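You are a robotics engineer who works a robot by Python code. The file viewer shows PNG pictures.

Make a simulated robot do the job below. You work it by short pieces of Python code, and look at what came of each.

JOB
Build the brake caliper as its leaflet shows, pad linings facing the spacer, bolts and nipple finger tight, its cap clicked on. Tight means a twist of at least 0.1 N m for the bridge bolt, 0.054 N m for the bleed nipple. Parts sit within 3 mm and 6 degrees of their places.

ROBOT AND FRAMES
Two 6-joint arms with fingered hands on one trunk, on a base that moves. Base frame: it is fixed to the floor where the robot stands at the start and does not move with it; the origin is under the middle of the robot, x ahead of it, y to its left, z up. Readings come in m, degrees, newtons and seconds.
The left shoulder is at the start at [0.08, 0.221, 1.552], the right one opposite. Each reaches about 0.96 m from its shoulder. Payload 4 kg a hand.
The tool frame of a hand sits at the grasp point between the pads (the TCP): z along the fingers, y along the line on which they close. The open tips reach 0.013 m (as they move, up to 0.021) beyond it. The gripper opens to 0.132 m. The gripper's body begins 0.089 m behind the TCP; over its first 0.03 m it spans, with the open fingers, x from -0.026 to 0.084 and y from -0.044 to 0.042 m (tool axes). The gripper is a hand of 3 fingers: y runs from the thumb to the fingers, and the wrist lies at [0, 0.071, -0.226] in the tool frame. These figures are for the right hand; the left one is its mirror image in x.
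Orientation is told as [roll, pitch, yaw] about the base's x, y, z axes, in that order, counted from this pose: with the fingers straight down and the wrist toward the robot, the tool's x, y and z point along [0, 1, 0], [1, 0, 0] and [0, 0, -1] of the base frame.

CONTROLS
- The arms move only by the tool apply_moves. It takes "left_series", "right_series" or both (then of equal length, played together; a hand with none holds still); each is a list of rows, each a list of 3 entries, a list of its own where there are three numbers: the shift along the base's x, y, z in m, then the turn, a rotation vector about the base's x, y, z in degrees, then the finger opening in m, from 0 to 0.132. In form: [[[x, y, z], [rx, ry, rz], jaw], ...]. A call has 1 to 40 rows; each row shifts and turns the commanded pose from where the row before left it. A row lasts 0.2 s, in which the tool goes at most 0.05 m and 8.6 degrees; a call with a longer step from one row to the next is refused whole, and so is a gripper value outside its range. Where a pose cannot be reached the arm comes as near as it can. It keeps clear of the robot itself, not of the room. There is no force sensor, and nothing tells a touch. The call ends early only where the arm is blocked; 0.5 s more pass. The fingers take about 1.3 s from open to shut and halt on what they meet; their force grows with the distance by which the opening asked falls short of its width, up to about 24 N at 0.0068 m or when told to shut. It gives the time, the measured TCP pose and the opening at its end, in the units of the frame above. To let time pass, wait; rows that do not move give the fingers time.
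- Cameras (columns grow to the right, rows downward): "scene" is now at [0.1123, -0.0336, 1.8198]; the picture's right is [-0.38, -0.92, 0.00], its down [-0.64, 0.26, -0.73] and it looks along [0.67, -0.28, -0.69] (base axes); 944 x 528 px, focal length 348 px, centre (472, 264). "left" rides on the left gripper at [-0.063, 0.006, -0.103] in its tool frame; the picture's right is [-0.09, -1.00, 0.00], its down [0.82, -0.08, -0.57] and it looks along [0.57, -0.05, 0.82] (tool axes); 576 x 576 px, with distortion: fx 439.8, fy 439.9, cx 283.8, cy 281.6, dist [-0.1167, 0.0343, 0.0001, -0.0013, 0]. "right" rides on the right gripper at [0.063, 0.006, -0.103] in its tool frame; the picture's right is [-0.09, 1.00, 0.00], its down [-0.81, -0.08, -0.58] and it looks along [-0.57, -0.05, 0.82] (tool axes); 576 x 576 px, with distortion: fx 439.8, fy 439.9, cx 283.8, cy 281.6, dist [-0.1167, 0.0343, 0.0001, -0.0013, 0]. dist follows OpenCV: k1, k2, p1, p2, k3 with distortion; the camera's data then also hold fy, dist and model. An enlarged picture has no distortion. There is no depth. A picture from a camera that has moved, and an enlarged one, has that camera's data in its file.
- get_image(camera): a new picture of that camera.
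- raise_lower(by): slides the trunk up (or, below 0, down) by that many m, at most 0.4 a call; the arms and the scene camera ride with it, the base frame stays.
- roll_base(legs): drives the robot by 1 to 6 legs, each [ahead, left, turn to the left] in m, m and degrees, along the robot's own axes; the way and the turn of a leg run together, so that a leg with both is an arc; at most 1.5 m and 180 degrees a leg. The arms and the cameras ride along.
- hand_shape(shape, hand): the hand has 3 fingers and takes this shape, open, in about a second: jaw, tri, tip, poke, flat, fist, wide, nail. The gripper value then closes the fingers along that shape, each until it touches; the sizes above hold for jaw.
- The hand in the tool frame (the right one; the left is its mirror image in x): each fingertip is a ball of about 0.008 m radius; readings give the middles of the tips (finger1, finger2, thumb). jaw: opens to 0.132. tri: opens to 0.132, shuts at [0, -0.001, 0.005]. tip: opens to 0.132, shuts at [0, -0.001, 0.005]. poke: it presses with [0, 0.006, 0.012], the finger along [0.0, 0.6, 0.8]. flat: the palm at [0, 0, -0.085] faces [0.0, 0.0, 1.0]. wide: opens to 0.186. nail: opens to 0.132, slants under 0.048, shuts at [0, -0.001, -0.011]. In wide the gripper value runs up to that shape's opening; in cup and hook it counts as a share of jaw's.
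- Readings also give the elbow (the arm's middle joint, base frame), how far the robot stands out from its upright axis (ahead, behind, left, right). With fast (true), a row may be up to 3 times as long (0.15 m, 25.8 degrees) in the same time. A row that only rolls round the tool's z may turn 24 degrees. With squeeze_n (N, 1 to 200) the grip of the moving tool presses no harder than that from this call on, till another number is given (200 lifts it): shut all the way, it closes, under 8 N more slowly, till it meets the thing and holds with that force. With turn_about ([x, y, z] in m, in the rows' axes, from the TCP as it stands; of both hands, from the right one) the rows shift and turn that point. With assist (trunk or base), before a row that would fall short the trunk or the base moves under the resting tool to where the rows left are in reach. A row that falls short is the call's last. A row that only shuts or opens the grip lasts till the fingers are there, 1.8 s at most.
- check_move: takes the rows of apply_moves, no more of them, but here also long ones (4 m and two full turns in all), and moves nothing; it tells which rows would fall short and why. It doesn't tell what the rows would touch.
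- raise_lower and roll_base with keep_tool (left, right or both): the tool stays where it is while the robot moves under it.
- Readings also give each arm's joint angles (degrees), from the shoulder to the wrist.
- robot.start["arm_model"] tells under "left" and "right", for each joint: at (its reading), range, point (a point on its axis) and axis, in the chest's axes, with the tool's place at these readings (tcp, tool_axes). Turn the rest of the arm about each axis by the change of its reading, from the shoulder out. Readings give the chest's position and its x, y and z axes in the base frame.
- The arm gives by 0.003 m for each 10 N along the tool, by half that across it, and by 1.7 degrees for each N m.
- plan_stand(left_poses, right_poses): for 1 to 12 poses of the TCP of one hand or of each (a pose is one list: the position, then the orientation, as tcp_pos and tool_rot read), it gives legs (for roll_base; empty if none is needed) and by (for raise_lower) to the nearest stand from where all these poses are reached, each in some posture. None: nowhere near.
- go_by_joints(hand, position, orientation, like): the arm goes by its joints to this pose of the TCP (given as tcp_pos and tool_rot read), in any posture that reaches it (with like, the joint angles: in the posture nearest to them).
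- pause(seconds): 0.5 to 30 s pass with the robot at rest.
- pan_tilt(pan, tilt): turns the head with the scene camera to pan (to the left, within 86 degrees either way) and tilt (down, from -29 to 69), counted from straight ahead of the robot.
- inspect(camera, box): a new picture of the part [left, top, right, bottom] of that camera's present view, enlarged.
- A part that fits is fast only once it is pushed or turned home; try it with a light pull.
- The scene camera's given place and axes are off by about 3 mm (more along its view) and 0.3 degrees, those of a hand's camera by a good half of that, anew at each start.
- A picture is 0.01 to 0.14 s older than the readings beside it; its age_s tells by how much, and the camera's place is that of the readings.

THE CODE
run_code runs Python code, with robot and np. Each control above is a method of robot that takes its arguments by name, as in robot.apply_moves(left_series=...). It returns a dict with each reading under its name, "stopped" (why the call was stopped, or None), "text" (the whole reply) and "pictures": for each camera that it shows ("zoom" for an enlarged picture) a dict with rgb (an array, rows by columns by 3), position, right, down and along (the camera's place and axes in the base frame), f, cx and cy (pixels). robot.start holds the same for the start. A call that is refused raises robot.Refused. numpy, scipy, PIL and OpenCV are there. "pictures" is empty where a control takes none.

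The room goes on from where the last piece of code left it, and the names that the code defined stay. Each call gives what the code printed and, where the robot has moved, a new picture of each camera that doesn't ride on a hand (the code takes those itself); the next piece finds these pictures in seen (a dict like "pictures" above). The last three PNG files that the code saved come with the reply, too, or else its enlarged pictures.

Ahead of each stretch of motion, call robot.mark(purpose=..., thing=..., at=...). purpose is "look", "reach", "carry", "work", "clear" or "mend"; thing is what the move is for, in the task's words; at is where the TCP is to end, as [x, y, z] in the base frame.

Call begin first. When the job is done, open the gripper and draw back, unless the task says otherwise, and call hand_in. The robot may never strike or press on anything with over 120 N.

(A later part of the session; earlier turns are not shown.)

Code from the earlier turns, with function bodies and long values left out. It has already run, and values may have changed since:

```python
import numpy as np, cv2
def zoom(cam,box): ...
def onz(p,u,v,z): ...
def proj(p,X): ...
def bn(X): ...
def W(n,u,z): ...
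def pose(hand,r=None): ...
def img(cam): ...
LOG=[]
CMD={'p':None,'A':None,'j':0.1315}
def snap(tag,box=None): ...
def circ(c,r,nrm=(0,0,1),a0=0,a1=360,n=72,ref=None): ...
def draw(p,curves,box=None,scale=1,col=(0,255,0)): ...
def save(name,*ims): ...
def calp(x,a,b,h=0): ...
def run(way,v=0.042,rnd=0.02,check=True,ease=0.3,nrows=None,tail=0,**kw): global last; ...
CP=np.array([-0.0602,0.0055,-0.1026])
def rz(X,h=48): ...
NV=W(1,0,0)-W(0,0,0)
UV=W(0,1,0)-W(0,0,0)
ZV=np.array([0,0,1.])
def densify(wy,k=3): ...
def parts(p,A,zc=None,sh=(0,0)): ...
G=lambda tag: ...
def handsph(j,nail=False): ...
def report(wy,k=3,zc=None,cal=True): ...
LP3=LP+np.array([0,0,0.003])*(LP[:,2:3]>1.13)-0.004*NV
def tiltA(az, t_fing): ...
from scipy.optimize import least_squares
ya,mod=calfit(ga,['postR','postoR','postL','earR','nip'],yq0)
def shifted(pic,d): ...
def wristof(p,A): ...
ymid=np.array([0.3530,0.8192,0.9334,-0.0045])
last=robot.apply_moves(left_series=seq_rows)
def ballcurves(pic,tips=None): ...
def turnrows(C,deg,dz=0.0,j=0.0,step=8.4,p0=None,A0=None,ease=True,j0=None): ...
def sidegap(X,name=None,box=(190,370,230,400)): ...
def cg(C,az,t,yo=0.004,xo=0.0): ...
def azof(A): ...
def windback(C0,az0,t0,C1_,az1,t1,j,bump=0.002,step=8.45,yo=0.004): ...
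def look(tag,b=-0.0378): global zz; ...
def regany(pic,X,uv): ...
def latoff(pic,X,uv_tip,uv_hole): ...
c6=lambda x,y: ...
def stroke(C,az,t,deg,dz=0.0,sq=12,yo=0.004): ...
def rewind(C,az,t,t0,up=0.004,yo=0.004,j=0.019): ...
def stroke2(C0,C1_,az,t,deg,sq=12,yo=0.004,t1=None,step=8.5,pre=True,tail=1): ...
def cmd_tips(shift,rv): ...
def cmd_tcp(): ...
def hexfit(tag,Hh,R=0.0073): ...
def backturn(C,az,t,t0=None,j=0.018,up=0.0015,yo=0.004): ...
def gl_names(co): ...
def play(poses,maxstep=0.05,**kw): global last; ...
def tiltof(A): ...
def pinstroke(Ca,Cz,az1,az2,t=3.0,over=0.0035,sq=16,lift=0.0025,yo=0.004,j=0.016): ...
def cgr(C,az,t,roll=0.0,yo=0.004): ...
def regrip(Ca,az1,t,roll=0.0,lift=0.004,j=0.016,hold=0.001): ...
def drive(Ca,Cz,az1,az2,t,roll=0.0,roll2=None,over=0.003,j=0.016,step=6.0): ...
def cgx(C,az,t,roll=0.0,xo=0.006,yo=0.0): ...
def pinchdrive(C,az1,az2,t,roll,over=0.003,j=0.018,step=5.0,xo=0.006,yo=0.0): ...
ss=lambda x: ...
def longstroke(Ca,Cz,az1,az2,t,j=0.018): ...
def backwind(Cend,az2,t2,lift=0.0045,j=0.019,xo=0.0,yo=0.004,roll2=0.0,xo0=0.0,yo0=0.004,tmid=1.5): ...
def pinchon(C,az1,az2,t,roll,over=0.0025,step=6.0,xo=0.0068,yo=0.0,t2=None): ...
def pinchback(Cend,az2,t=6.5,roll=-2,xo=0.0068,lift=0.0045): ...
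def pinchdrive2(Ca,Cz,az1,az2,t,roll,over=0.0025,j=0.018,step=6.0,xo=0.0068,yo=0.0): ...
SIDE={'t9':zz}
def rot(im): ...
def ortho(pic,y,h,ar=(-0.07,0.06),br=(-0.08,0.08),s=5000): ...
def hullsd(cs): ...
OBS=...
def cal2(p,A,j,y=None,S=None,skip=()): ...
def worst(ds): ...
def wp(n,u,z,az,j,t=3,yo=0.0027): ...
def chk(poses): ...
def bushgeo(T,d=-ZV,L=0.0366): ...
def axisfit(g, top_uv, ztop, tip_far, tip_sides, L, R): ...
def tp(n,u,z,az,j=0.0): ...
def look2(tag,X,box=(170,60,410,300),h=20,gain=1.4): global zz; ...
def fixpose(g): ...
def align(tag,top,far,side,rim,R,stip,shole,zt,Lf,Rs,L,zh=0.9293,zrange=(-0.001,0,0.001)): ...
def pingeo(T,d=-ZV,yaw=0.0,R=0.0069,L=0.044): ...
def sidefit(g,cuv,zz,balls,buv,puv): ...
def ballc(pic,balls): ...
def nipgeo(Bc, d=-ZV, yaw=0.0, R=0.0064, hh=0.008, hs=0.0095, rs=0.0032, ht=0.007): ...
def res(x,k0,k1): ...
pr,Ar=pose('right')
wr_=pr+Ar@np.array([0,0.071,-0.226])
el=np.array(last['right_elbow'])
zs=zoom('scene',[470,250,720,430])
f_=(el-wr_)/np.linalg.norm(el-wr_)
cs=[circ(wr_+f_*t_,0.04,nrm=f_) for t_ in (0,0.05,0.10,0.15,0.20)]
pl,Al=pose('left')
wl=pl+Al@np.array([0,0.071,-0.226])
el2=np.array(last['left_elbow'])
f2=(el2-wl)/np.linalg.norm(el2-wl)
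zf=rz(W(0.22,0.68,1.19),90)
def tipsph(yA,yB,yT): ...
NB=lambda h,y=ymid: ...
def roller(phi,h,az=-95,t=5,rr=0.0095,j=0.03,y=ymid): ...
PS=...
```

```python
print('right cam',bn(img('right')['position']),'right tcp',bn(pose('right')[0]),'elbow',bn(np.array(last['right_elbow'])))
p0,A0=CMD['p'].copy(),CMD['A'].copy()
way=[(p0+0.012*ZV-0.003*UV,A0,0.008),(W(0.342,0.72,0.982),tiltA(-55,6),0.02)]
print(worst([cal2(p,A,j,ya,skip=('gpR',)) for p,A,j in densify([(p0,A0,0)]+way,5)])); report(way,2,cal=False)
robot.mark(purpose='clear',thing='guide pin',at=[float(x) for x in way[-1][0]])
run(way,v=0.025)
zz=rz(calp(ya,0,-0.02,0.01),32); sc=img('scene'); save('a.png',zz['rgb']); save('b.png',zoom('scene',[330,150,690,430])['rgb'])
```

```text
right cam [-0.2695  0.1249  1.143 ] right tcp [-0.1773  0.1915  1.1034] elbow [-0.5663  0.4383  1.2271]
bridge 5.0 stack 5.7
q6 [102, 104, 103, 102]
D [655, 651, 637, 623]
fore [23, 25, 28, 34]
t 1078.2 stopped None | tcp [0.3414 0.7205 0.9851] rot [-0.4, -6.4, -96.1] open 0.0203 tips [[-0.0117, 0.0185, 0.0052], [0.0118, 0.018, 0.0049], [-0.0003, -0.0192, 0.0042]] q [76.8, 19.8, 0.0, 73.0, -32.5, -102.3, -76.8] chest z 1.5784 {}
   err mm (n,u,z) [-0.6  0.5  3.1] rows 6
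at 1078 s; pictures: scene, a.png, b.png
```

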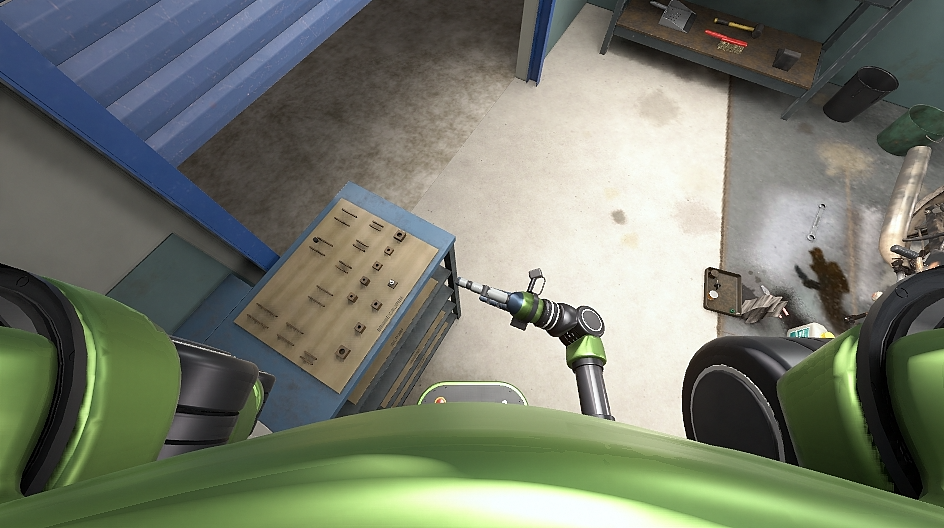

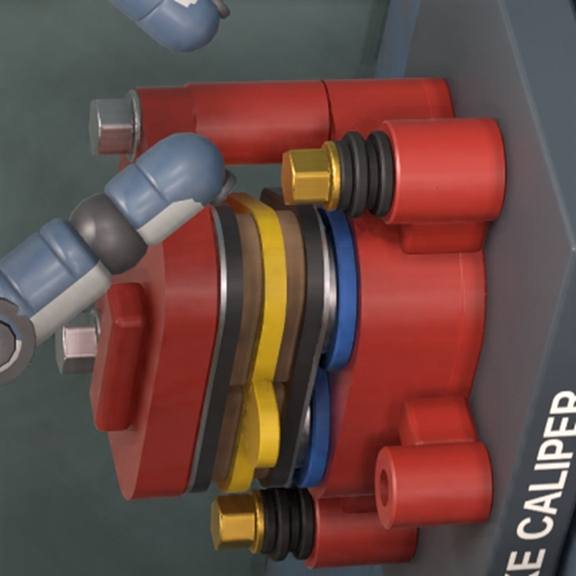

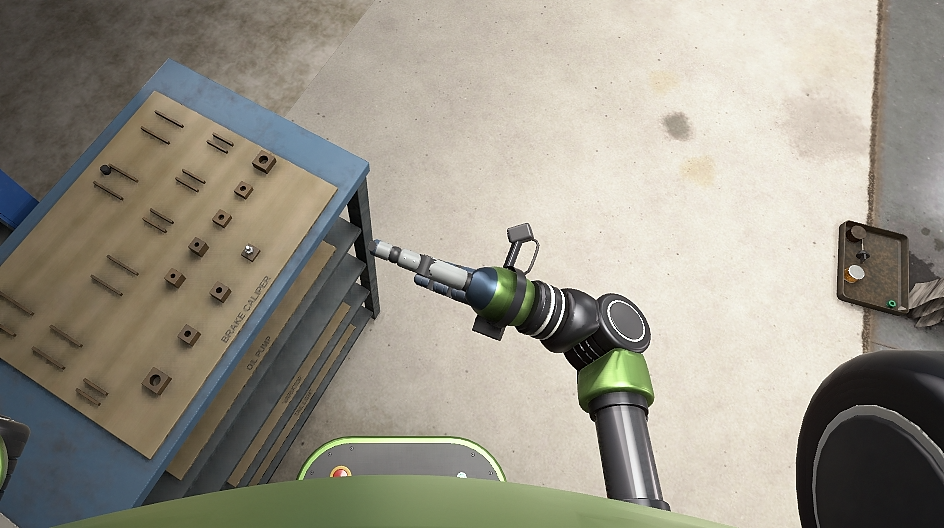

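```python
print('right tcp bench',np.round(bn(np.array(last['right_tcp_pos'])),3),'elbow',np.round(bn(np.array(last['right_elbow'])),3),'left elbow',np.round(bn(np.array(last['left_elbow'])),3))
s_=robot.get_image(camera='scene')['pictures']['scene']; r_=robot.get_image(camera='right')['pictures']['right']
save('a.png',s_['rgb']); save('b.png',r_['rgb'])
```

```text
right tcp bench [-0.177  0.191  1.103] elbow [-0.566  0.438  1.227] left elbow [0.039 0.587 1.237]
at 1078 s; pictures: a.png, b.png
```

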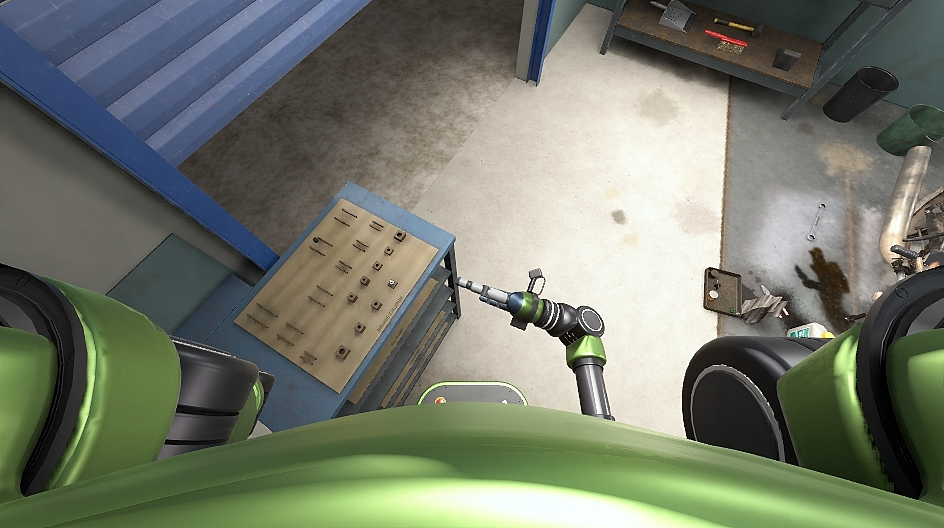

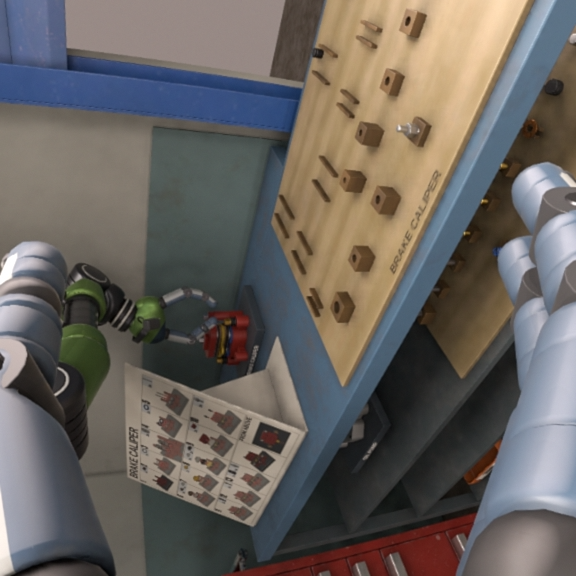

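```python
du=0.175
for az in (-118,-58,2):
    for t in (3,):
        p,A=cgx(W(0.0714,0.2296+du,0.905),az,t,0,0.0065)
        ps=[(W(0.3,0.6,1.0),tiltA(az,t),0.02),(p+0.06*ZV,A,0.02),(p,A,0.02)]
        print('nipple',az,np.round(wristof(p,A),3),chk(ps)[:300])
for az in (-100,-90,-80,-120):
    p,A=cg(W(0.355,0.231+du,0.902),az,3)
    ps=[(W(0.3,0.6,1.0),tiltA(az,3),0.02),(p+0.06*ZV,A,0.02),(p,A,0.02)]
    print('cap',az,np.round(wristof(p,A),3),chk(ps)[:300])
zz=zoom('right',[120,360,320,540]); save('a.png',np.rot90(zz['rgb'],-1))
```

```text
nipple -118 [0.038 0.356 1.138] every row is in reach
left fingertips at the last pose, as now bent (base frame): [[0.685, -0.113, 0.907], [0.694, -0.136, 0.907], [0.724, -0.112, 0.906]]
nipple -58 [0.097 0.351 1.138] left hand would fall short: row 2, 3 (row 2: joint 5 at its end (1 is at the shoulder); short by 0.287 m and 0.0 degrees; no clear posture reaches the last pose from here; it does with the base 0.0 m ahead and -0.1 to the left; it does with the tool turned by [-12.0, -9.0, 1.0] degrees about the bas
nipple 2 [0.13  0.4   1.138] left hand would fall short: row 1, 2, 3 (row 1: joint 5 at its end (1 is at the shoulder); short by 0.085 m and 38.0 degrees; no clear posture reaches the last pose from here; it does with the base 0.0 m ahead and 0.1 to the left; it does with the tool turned by [1.0, -15.0, 1.0] degrees about the b
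cap -100 [0.345 0.352 1.135] every row is in reach
left fingertips at the last pose, as now bent (base frame): [[0.907, -0.307, 0.904], [0.922, -0.326, 0.904], [0.943, -0.293, 0.903]]
cap -90 [0.355 0.351 1.135] every row is in reach
left fingertips at the last pose, as now bent (base frame): [[0.907, -0.31, 0.904], [0.925, -0.326, 0.904], [0.941, -0.29, 0.903]]
cap -80 [0.365 0.352 1.135] every row is in reach
left fingertips at the last pose, as now bent (base frame): [[0.908, -0.313, 0.904], [0.928, -0.326, 0.904], [0.937, -0.288, 0.903]]
cap -120 [0.328 0.358 1.135] every row is in reach
left fingertips at the last pose, as now bent (base frame): [[0.908, -0.301, 0.904], [0.916, -0.323, 0.904], [0.947, -0.3, 0.903]]
at 1078 s; pictures: scene, a.png
```

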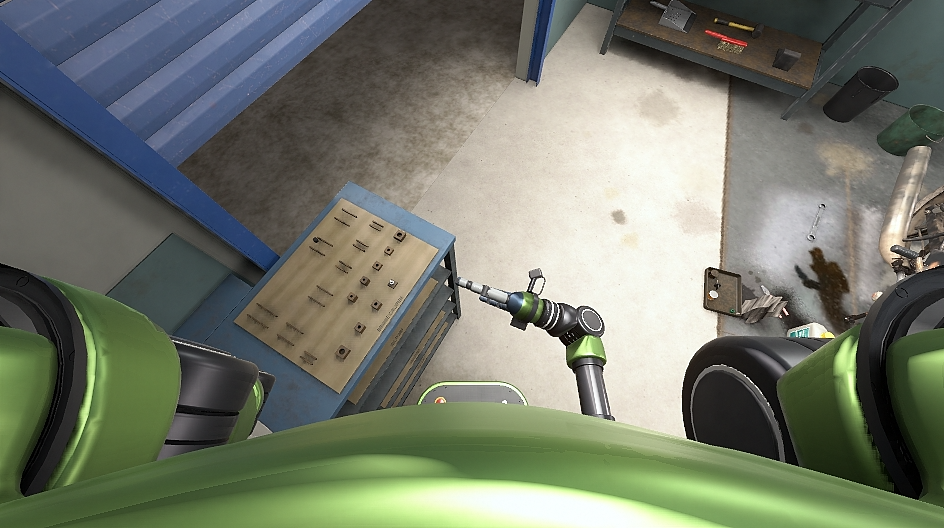

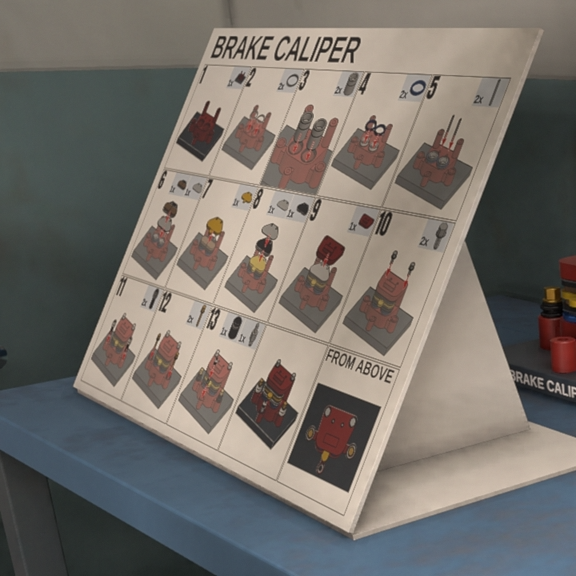

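```python
Cn=W(0.0714,0.2296,0.9035)
pn,An=cgx(Cn,-118,3,0,0.0065)
robot.mark(purpose='reach',thing='bleed nipple',at=[float(x) for x in pn])
old=dict(last)
last=robot.roll_base(legs=[[0.1516,-0.0875,0]])
print(last['text'][-900:])
print('base bench',np.round(bn(np.array([*last['robot x, y, heading'][:2],0])),4))
```

```text
, -0.195, 0.9837]
left_tool_rot: [-0.5, -6.3, -96.2]
left_opening: 0.0204
left_shape: jaw
left_fingertips: [[-0.0117, 0.0185, 0.0052], [0.0118, 0.018, 0.0049], [-0.0003, -0.0192, 0.0042]]
left_joint angles: [76.8, 19.7, 0.0, 73.0, -32.5, -102.3, -76.9]
left_elbow: [0.6889, -0.0966, 1.2392]
right_tcp_pos: [0.267, -0.2603, 1.1019]
right_tool_rot: [45.5, 66.6, -169.1]
right_opening: 0.1318
right_shape: jaw
right_fingertips: [[0.0128, 0.0743, 0.005], [-0.0113, 0.074, 0.0052], [-0.0003, -0.0761, 0.0036]]
right_joint angles: [1.6, -27.0, 0.0, 101.7, 115.0, -84.2, 53.0]
right_elbow: [0.1339, 0.1817, 1.2282]
trunk travel left (down, up): [-0.831, 0.009]
robot x, y, heading: [0.338, 0.0844, -100.6]
stands out: [0.387, 0.29, 0.76, 0.294]
chest position: [0.3368, 0.0831, 1.578]
chest axes: [[-0.1841, -0.9829, -0.0021], [0.9829, -0.1841, -0.0003], [-0.0001, -0.0022, 1.0]]
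head pan, tilt: [0.0, 66.1]
base bench [-0.3466  0.3229  0.    ]
at 1080 s; pictures: scene
```

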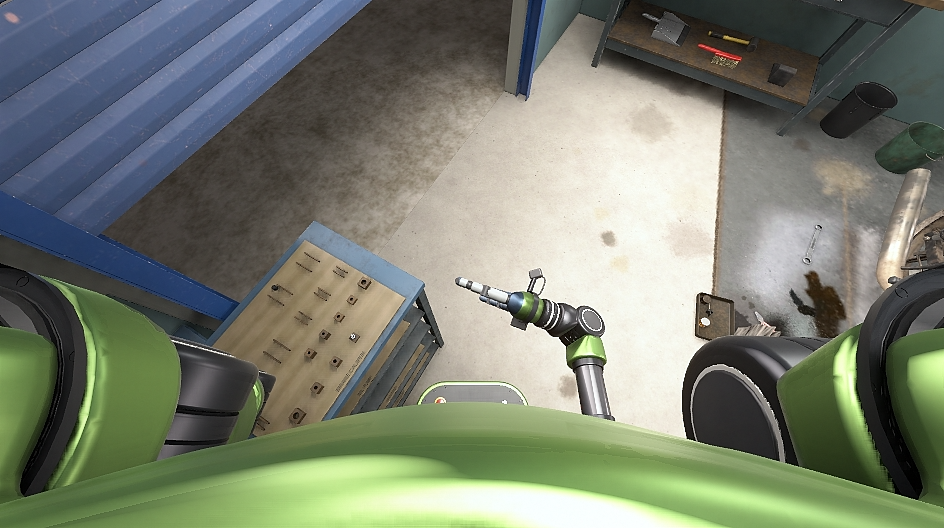

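```python
r_=cmd_tcp(); print(r_, np.round(bn(r_[0]),4))
p,A=pose('left'); print(np.round(bn(p),4), azof(A), tiltof(A))
d_=np.array([*last['robot x, y, heading'][:2],0])-np.array([*old['robot x, y, heading'][:2],0])
print('pred',np.round(bn(CMD['p']+d_),4))
r1=rz(Cn,24); r2=rz(NB(0.0),24)
save('a.png',r1['rgb'],r2['rgb'],img('right')['rgb'])
```

```text
(array([[ 1.0063, -0.1937,  0.9842],
       [ 1.0063, -0.1937,  0.9842],
       [ 1.0063, -0.1937,  0.9842]]), array([[ 0.9923, -0.2107,  0.9813],
       [ 1.0163, -0.2133,  0.981 ],
       [ 1.0083, -0.1753,  0.978 ]])) [[ 0.3422  0.3422  0.3422]
 [ 0.5455  0.5455  0.5455]
 [ 1.0063 -0.1937  0.9842]]
[0.343  0.5444 0.9837] -55.70000000000001 6.299999999999999
pred [0.3421 0.545  0.982 ]
at 1080 s; pictures: scene, a.png
```

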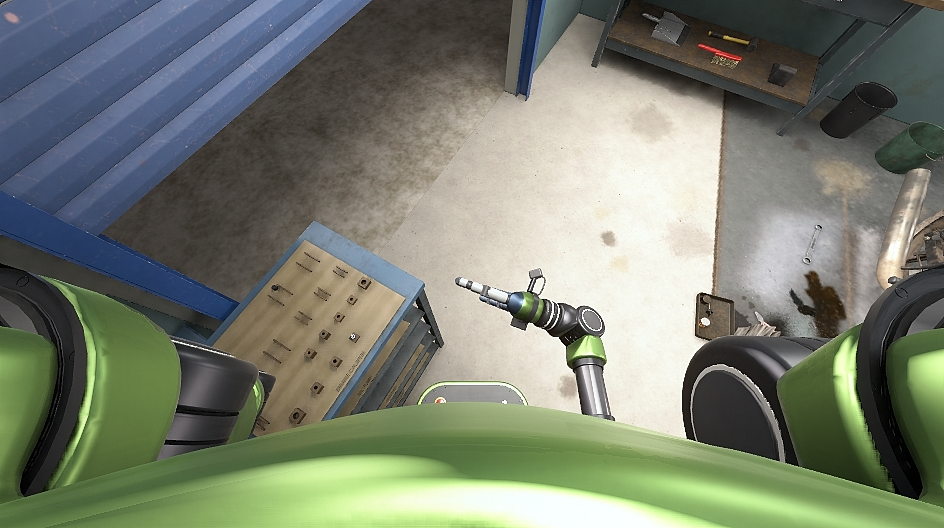

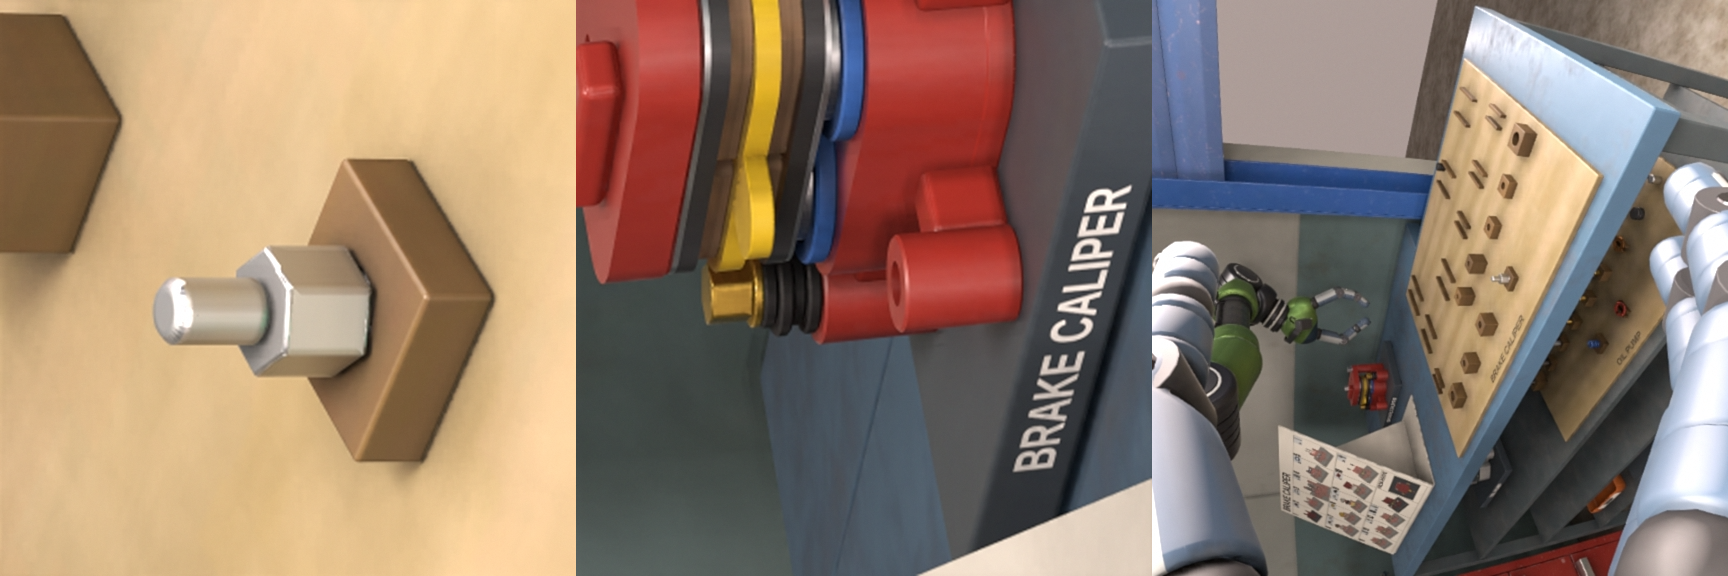

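```python
CMD['p']=np.array([1.0063,-0.1937,0.9842]); CMD['A']=pose('left')[1]
```

```text
at 1080 s; pictures: none, as the robot has not moved
```

```python
print({k:(v[1],v[2]) for k,v in OBS.items()})
g=rz(Cn,24); 
for nm,uv,z in [('top near',(426,297),0.8984),('top a',(347,160),0.8984),('top b',(359,460),0.8984),('bot near',(492,297),0.8904),('bot a',(412,160),0.8904),('bot b',(422,459),0.8904)]:
    print(nm,np.round(bn(onz(g,*uv,z)),4))
print([l['tag'] for l in LOG][-60:])
```

```text
{'bridge': (0.033, 0.045), 'rib': (0.045, 0.0535), 'stack': (0.0, 0.033), 'boot': (0, 0.006), 'tab': (0.0165, 0.0225), 'house': (-0.03, 0.0), 'postL': (0, 0.055), 'postR': (0, 0.055), 'earL': (-0.03, -0.0041), 'earR': (-0.03, -0.0041), 'boss': (-0.03, -0.0059), 'web': (-0.03, -0.0085), 'gpL': (-0.004, 0.02), 'gpR': (-0.004, 0.02)}
top near [0.0595 0.2204 0.8984]
top a [0.0794 0.22   0.8984]
top b [0.0592 0.2402 0.8984]
bot near [0.0609 0.2215 0.8904]
bot a [0.0808 0.221  0.8904]
bot b [0.0608 0.2416 0.8904]
['bu1 in1', 'bu1 in1 z', 'bu1 in2', 'bu1 in2 z', 'bu1 rel', 'bu1 rel z', 'bu1 press', 'bu1 press z', 'bu2 hov', 'bu2 hov z', 'bu2 low z', 'bu2 closed z', 'bu2 lifted z', 'bu2 cal', 'bu2 cal z', 'bu2 in0', 'bu2 in0 z', 'bu2 in1', 'bu2 in1 z', 'bu2 rel', 'bu2 rel z', 'bu2 press', 'bu2 press z', 'gA hov', 'gA hov z', 'gA low', 'gA low z', 'gA closed z', 'gA lifted', 'gA lifted z', 'gA cal', 'gA cal z', 'gA in0', 'gA in0 z', 'gA in1', 'gA in1 z', 'gA in2', 'gA in2 z', 'gA rel', 'gA rel z', 'gA press', 'gA press z', 'gB hov', 'gB hov z', 'nip far z', 'gB low', 'gB low z', 'gB closed z', 'gB lifted', 'gB lifted z', 'gB cal', 'gB cal z', 'gB in0', 'gB in0 z', 'gB in1', 'gB in1 z', 'gB rel', 'gB rel z', 'gB press', 'gB press z']
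at 1080 s; pictures: 2405_zoom.png
```

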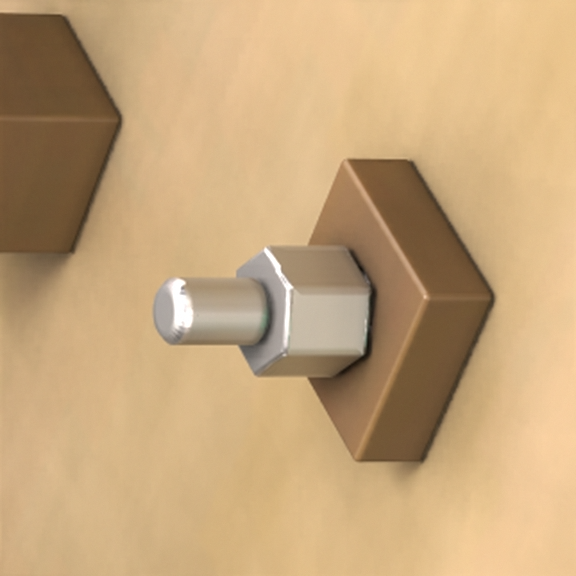

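```python
Cn=W(0.0710,0.2302,0.9045)
AZN=-117.0
p1,A1=cgx(Cn+0.019*ZV,AZN,3,0,0.0062)
way=[(W(0.20,0.39,0.975),tiltA(-92,4),0.02),(p1+0.022*ZV+0.012*NV+0.014*UV,tiltA(-115,3),0.02),(p1,A1,0.02)]
report(way,3,cal=False)
run(way,v=0.04,tail=2)
look2('nip hov',Cn+0.004*ZV,h=24)
```

```text
q6 [101, 99, 97, 97, 99, 102, 101, 101, 100]
D [570, 525, 488, 472, 464, 466, 473, 479, 486]
fore [158, 191, 238, 287, 338, 381, 379, 377, 375]
t 1084.4 stopped None | tcp [0.0653 0.2334 0.928 ] rot [0.0, -3.2, -157.1] open 0.0206 tips [[-0.0117, 0.0185, 0.0052], [0.0118, 0.018, 0.0049], [-0.0003, -0.0192, 0.0042]] q [10.7, -21.0, 0.0, 107.7, -34.2, -100.6, -69.6] chest z 1.5792 {}
   err mm (n,u,z) [-0.3  0.2  0.5] rows 17
at 1084 s; pictures: scene, a.png
```

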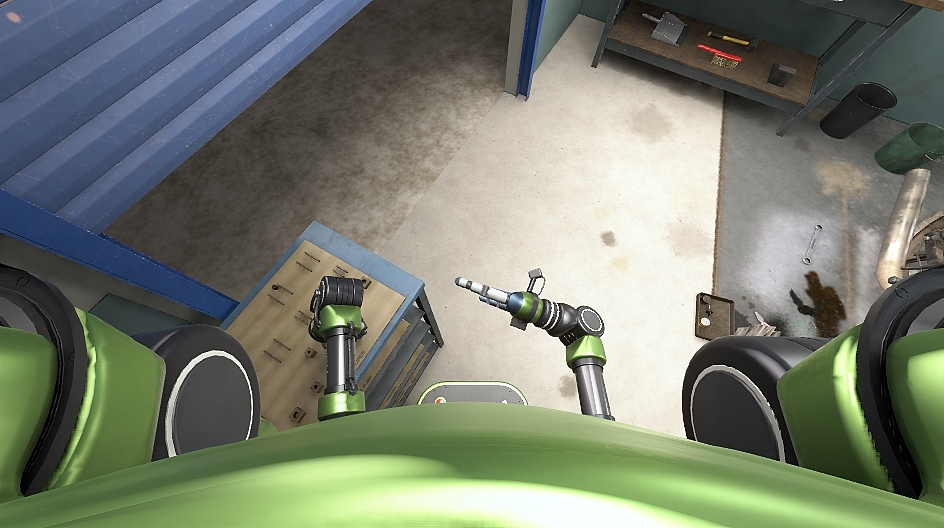

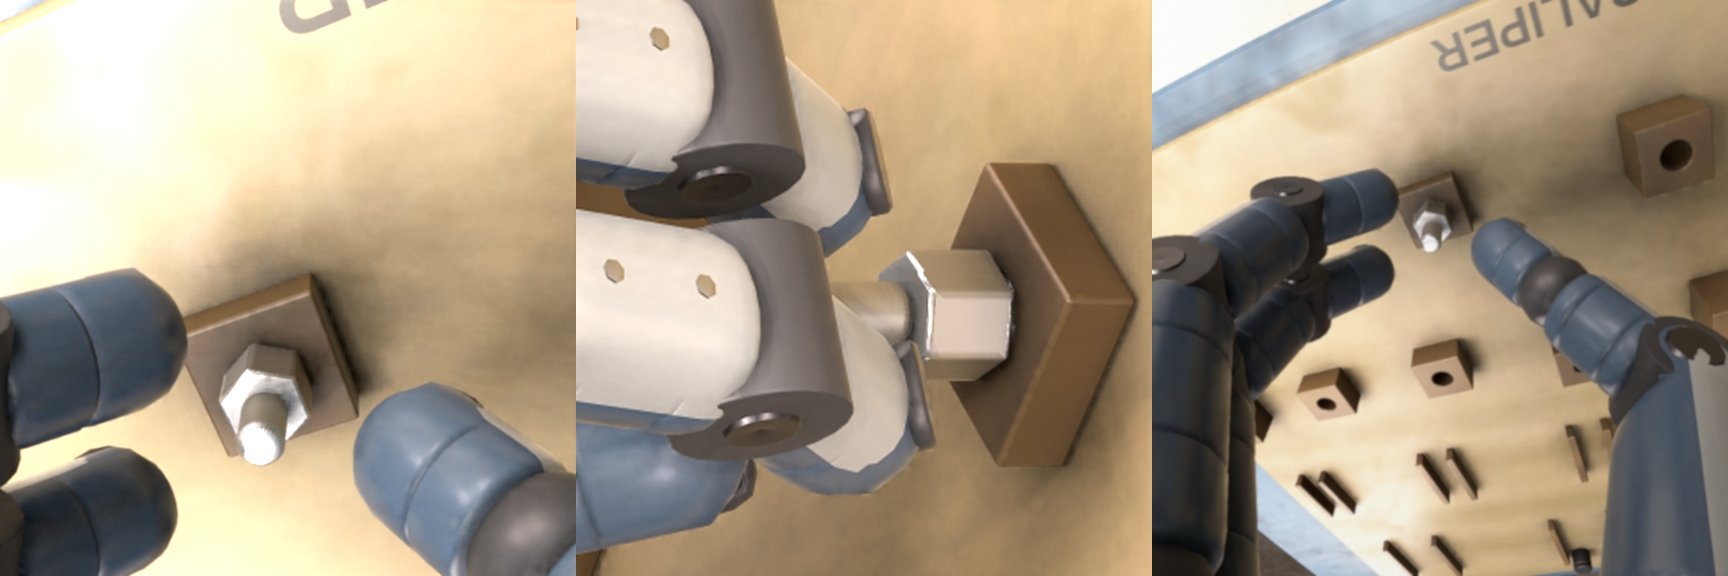

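```python
g=fixpose(snap('nip hov zz',(232,170,328,266)))
Bc=W(0.0710,0.2302,0.8974)
im=np.clip(g['rgb']*1.1,0,255).astype(np.uint8)
g2=dict(g); g2['rgb']=im
save('a.png',im,draw(g2,nipgeo(Bc,yaw=0.0,R=0.0062,hh=0.0086,hs=0.010)[:-1]))
```

```text
at 1084 s; pictures: a.png
```

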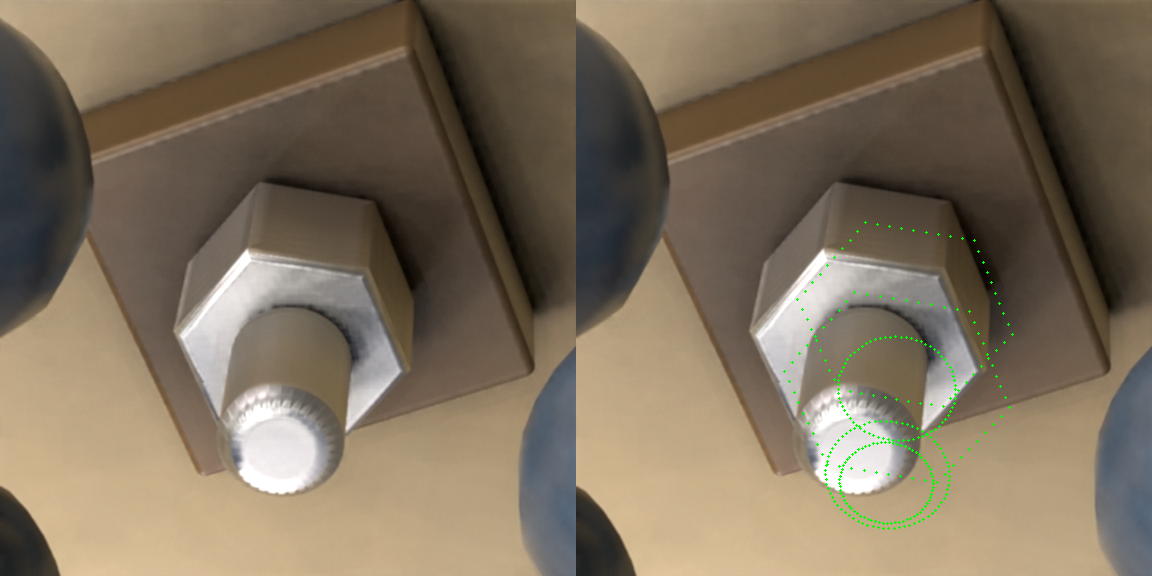

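```python
gs=rz(Cn+0.004*ZV,24); gs0=SIDE['nip hov']
def model(x):
    n,u,z,s,R,hh,ph,hb,dn,du_,yw=x[:11]
    e1=np.cos(yw)*NV+np.sin(yw)*UV; e2=np.cross(ZV,e1)
    B=W(n,u,z); Hc=B+dn*NV+du_*UV
    blk=lambda a,b,h:B+a*s/2*e1+b*s/2*e2+h*ZV
    hx=lambda k,h:Hc+R*(np.cos(np.radians(60*k)+ph)*NV+np.sin(np.radians(60*k)+ph)*UV)+h*ZV
    return blk,hx
def res(x):
    blk,hx=model(x); hh,hb=x[5],x[7]
    zs=shifted(gs0,x[11:14])
    r=[]
    # hand view
    for X,uv in [(blk(-1,1,0),(409,46)),(blk(1,1,0),(535,371)),(blk(1,-1,0),(202,476)),(blk(-1,1,-hb),(413,-2)),
                 (hx(4,hh),(175,331)),(hx(3,hh),(248,250)),(hx(2,hh),(368,267)),(hx(1,hh),(411,370)),(hx(3,0),(262,182)),(hx(2,0),(374,200))]:
        r+=list(proj(g,X)-np.array(uv))
    for X,uv in [(blk(-1,-1,0),(1070-576,301)),(blk(1,-1,0),(990-576,163)),(blk(-1,1,0),(1001-576,465)),(blk(-1,-1,-hb),(1136-576,301)),(blk(1,-1,-hb),(1055-576,163)),(blk(-1,1,-hb),(1066-576,466)),
                 (hx(4,hh),(932-576,292)),(hx(3,hh),(930-576,359)),(hx(5,hh),(912-576,250)),(hx(4,0),(1013-576,292)),(hx(3,0),(1009-576,359))]:
        r+=list(proj(zs,X)-np.array(uv))
    r.append(x[11:14]@gs0['along']*1000)
    return np.array(r)
x0=np.r_[0.07,0.23,0.8974,0.02,0.0062,0.0086,0,0.007,0,0,0,0,0,0]
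s_=least_squares(res,x0,x_scale=np.r_[[0.001]*6,0.05,0.001,0.001,0.001,0.05,[0.001]*3]); print(np.round(s_.x,4)); print(np.round(s_.fun,1))
xn=s_.x; zs=shifted(gs0,xn[11:14])
p,A=g['tcp'],g['A']; print('tcp',np.round(bn(p),4),'cmd',np.round(bn(CMD['p']),4),azof(A),tiltof(A))
balls=[p+A@(np.array(t_)) for t_ in last['left_fingertips']]
print([np.round(bn(b),4) for b in balls])
save('a.png',draw(zs,[circ(b,0.008,nrm=zs['along']) for b in balls]+[np.array(balls)]),draw(fixpose(G('nip hov z')),[circ(b,0.008,nrm=(b-g['position'])/np.linalg.norm(b-g['position'])) for b in balls]))
```

```text
[0.0664 0.2304 0.9008 0.0203 0.0062 0.0088 0.0028 0.0074 0.0003 0.0002 0.0009 0.0009 0.0008 0.0024]
[-0.7  0.9 -1.8  1.3 -1.5  0.5 -1.2 -1.7  3.   1.6  1.8  0.4  0.4  2.6 -1.1 -0.2  0.1 -2.9  0.7 -2.6 -2.3 -0.2 -5.9  0.7 -4.6  2.3  1.9  0.2 -2.3
  1.7 -0.8  0.8  3.8 -0.6  0.  -2.2 -0.6 -0.3  6.2 -0.1  4.4 -2.1  0. ]
tcp [0.0631 0.234  0.9284] cmd [0.0656 0.2332 0.9275] -116.65764251265486 3.281426290390308
[array([0.0442, 0.2224, 0.9243]), array([0.0655, 0.2124, 0.9246]), array([0.0713, 0.251 , 0.9231])]
at 1084 s; pictures: a.png
```

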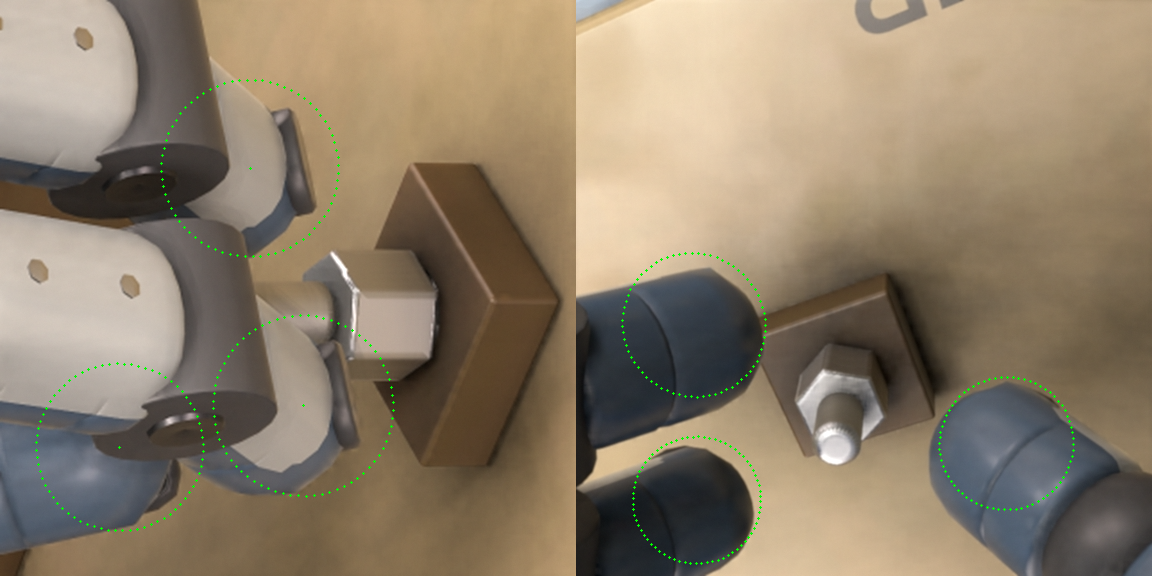

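```python
Hc0=W(xn[0]+xn[8],xn[1]+xn[9],xn[2]); dr=Hc0-g['position']; Hc=g['position']+dr*(0.899-g['position'][2])/dr[2]
print(np.round(bn(Hc),4))
# wanted: ball midpoint (tool 0.0062,0,0.0025) 7.5 mm over the block
mid=g['tcp']+g['A']@np.array([0.006,-0.0003,0.0025]); sh=Hc+0.0075*ZV-mid; print('shift',np.round([sh@NV,sh@UV,sh[2]],4))
p0,A0=CMD['p'].copy(),CMD['A']; hz=sh*[1,1,0]
play([(p0+0.6*hz+0.25*(sh[2]+0.003)*ZV,A0,0.02),(p0+hz+0.7*(sh[2]+0.003)*ZV,A0,0.017),(p0+sh+0.003*ZV,A0,0.016),(p0+sh+0.003*ZV,A0,0.016)])
look2('nip low',Cn+0.004*ZV,box=(200,120,380,300),h=24,gain=1.1)
```

```text
[0.0675 0.2302 0.899 ]
shift [-0.0011 -0.0012 -0.0194]
t 1085.4 stopped None | tcp [0.0653 0.2316 0.9115] rot [0.0, -3.2, -157.1] open 0.0137 tips [[-0.0127, 0.0172, 0.0053], [0.0117, 0.0158, 0.0051], [0.0006, -0.0161, 0.0032]] q [10.4, -20.5, 0.0, 104.6, -33.9, -98.6, -67.8] chest z 1.5792 {}
   err mm [ 0.8 -0.3  0.4]
at 1085 s; pictures: scene, a.png
```

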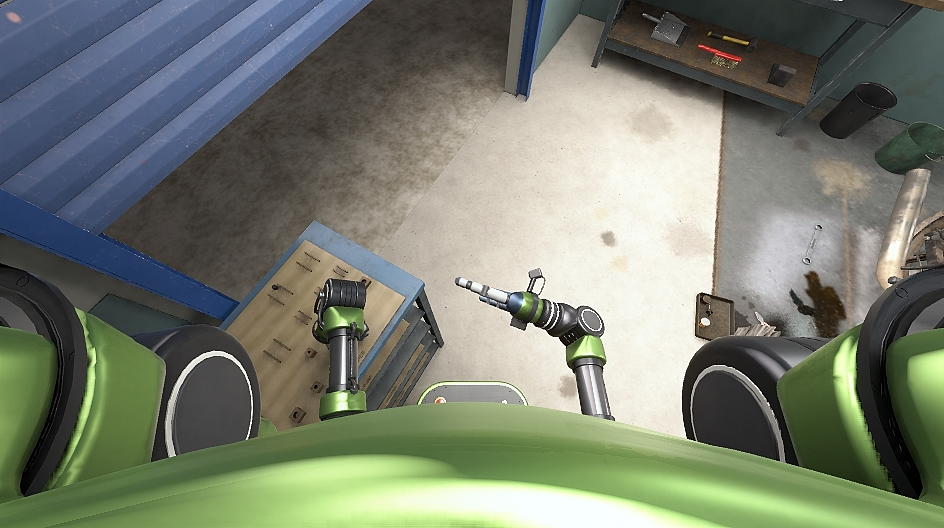

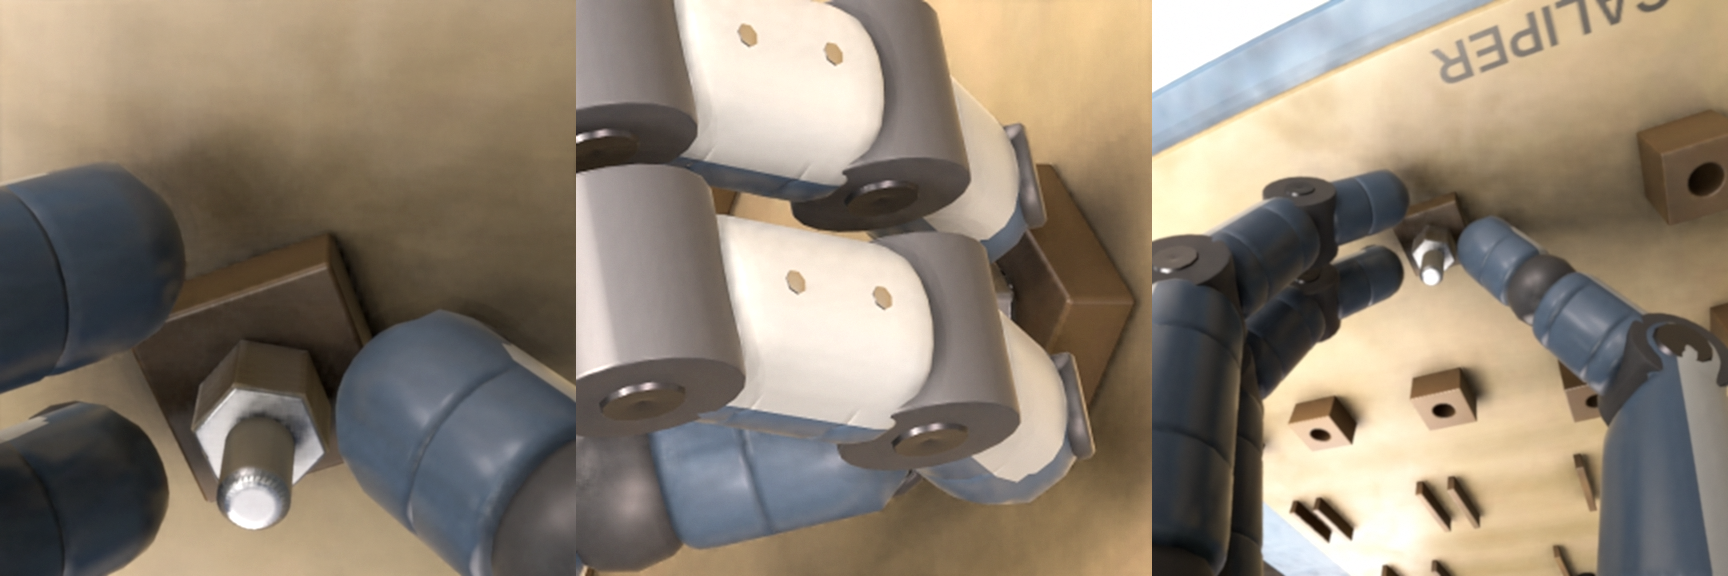

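```python
look2('nip low2',Cn+0.004*ZV,box=(200,120,380,300),h=24,gain=1.1)
g=fixpose(G('nip low2 z')); print(last['left_fingertips'],last['left_opening'],np.round(bn(g['tcp']),4),np.round(bn(pose('left')[0]),4),np.round(bn(CMD['p']),4))
```

```text
[[-0.0127, 0.0172, 0.0053], [0.0117, 0.0158, 0.0051], [0.0006, -0.0161, 0.0032]] 0.0137 [0.0624 0.2329 0.9115] [0.0653 0.2316 0.9115] [0.0645 0.232  0.9111]
at 1085 s; pictures: a.png
```

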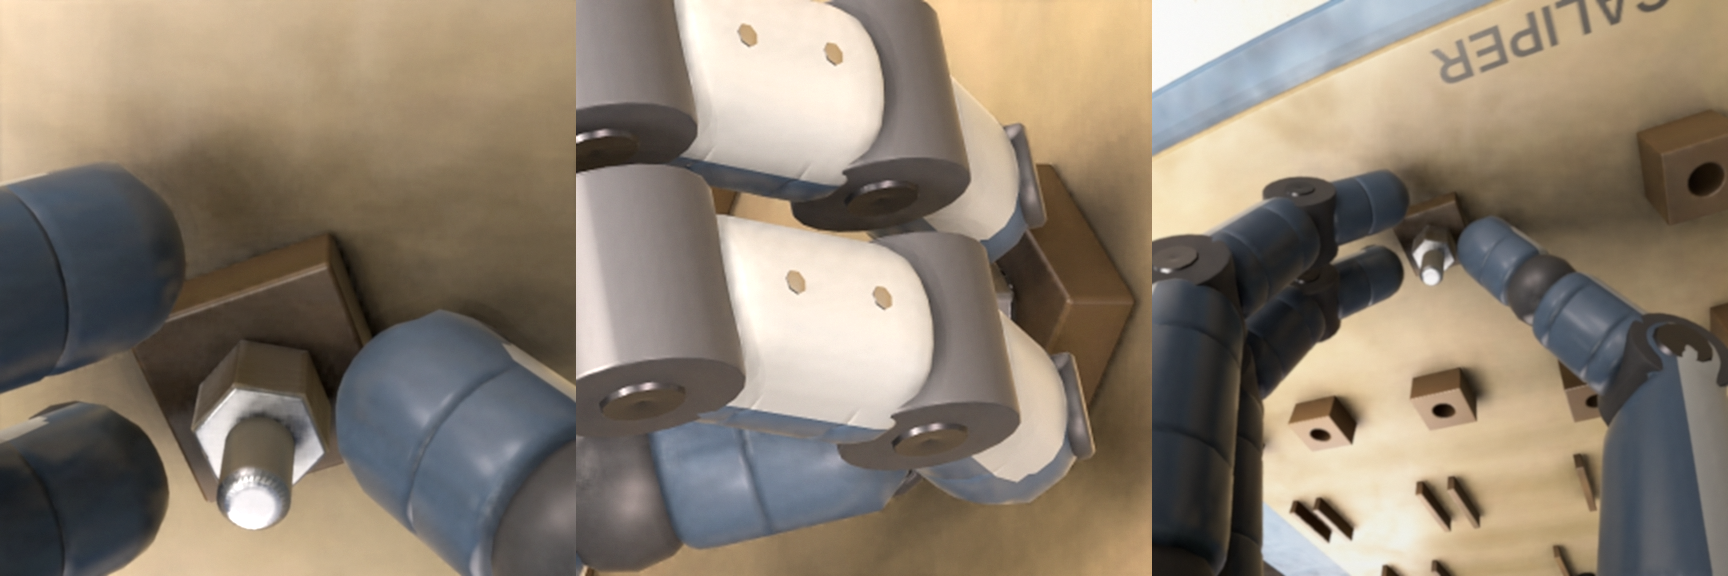

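```python
r_=robot.get_image(camera='left'); print({k:v for k,v in r_.items() if k not in('pictures','text')}); print(r_['text'][:600])
pc=r_['pictures']['left']; p,A=pose('left'); print('cam in tool (reading)',np.round(A.T@(np.array(pc['position'])-p),4),'CP',CP)
for t in ['gB low z','gB hov z','gB in1 z','bu2 low z']:
    q=G(t); print(t,np.round(q['A'].T@(q['position']-q['tcp']),4))
```

```text
{'stopped': None, 'taken': ''}
taken
cam in tool (reading) [-0.0633  0.0054 -0.1027] CP [-0.0602  0.0055 -0.1026]
gB low z [-0.0621  0.0066 -0.1032]
gB hov z [-0.0602  0.0055 -0.1026]
gB in1 z [-0.0641  0.0069 -0.1022]
bu2 low z [-0.0602  0.0055 -0.1026]
at 1085 s; pictures: none, as the robot has not moved
```

```python
g=fixpose(snap('nip low zz',(232,194,328,290)))
balls=[g['tcp']+g['A']@(np.array(t_)-[0,0,0.002]) for t_ in last['left_fingertips']]
def sil(g,b,r=0.008): return circ(b,r,nrm=(b-g['position'])/np.linalg.norm(b-g['position']))
save('a.png',g['rgb'],draw(g,nipgeo(Hc,yaw=0.0,R=0.0062,hh=0.0088,hs=0.010)[:-1]+[sil(g,b) for b in balls]))
```

```text
at 1085 s; pictures: a.png
```

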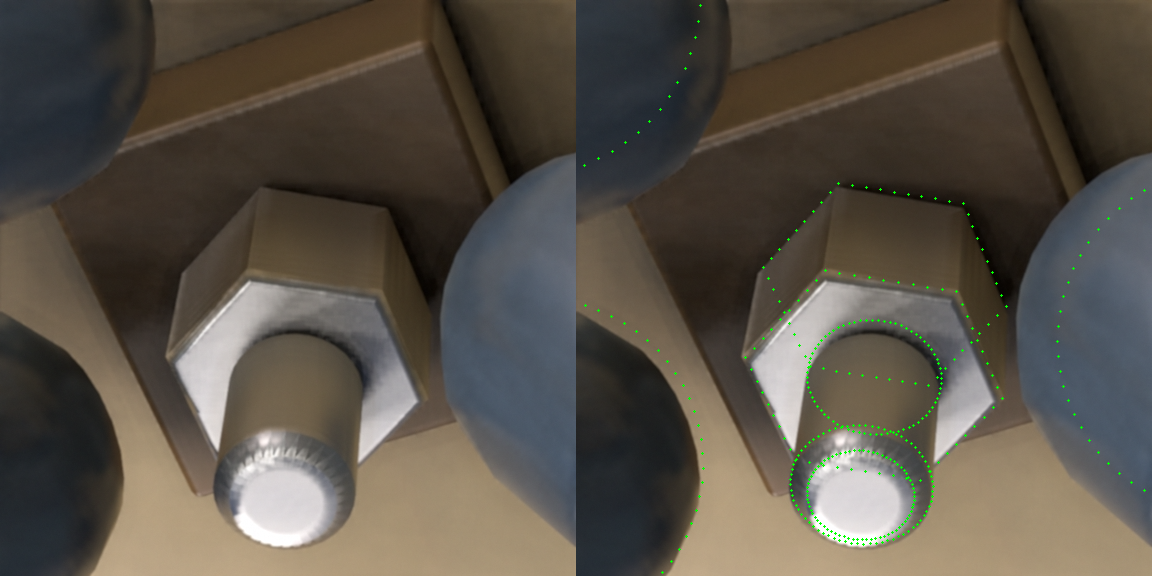

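```python
zz_=SIDE['nip low2']
Ab=g['tcp']+g['A']@np.array([-0.012,0.0152,0.003])
zs=regany(zz_,Ab,(427.6,411.4))
for z in (0.897,0.898,0.899,0.900,0.901):
    dr=Hc-g['position']; H2=g['position']+dr*(z-g['position'][2])/dr[2]
    print(z,np.round(proj(zs,H2-0.0102*NV-0.0102*UV),1),'seen (494,301)')
print(np.round(bn(g['tcp']+g['A']@np.array([0.006,0,0.0025])),4),np.round(bn(Hc),4))
```

```text
0.897 [509.2 272.9] seen (494,301)
0.898 [500.9 278.6] seen (494,301)
0.899 [492.6 284.2] seen (494,301)
0.9 [484.2 289.9] seen (494,301)
0.901 [475.8 295.5] seen (494,301)
[0.0677 0.2301 0.909 ] [0.0675 0.2302 0.899 ]
at 1085 s; pictures: none, as the robot has not moved
```

```python
p0,A0=CMD['p'].copy(),CMD['A']
play([(p0-0.0028*ZV,A0,0.016),(p0-0.0028*ZV,A0,0.016),(p0-0.0028*ZV,A0,0.0),(p0-0.0028*ZV,A0,0.0)],squeeze_n=9)
look2('nip closed',Cn+0.004*ZV,box=(212,170,348,306),h=24,gain=1.1)
```

```text
t 1087.3 stopped None | tcp [0.066  0.2317 0.9089] rot [0.1, -3.0, -157.1] open 0.0013 tips [[-0.0122, 0.0026, 0.0028], [0.012, 0.0124, 0.0056], [0.0005, -0.0115, 0.0039]] q [10.3, -20.4, 0.0, 104.0, -33.9, -98.3, -67.4] chest z 1.5788 {}
   err mm [ 1.5 -0.3  0.6]
at 1087 s; pictures: scene, a.png
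```

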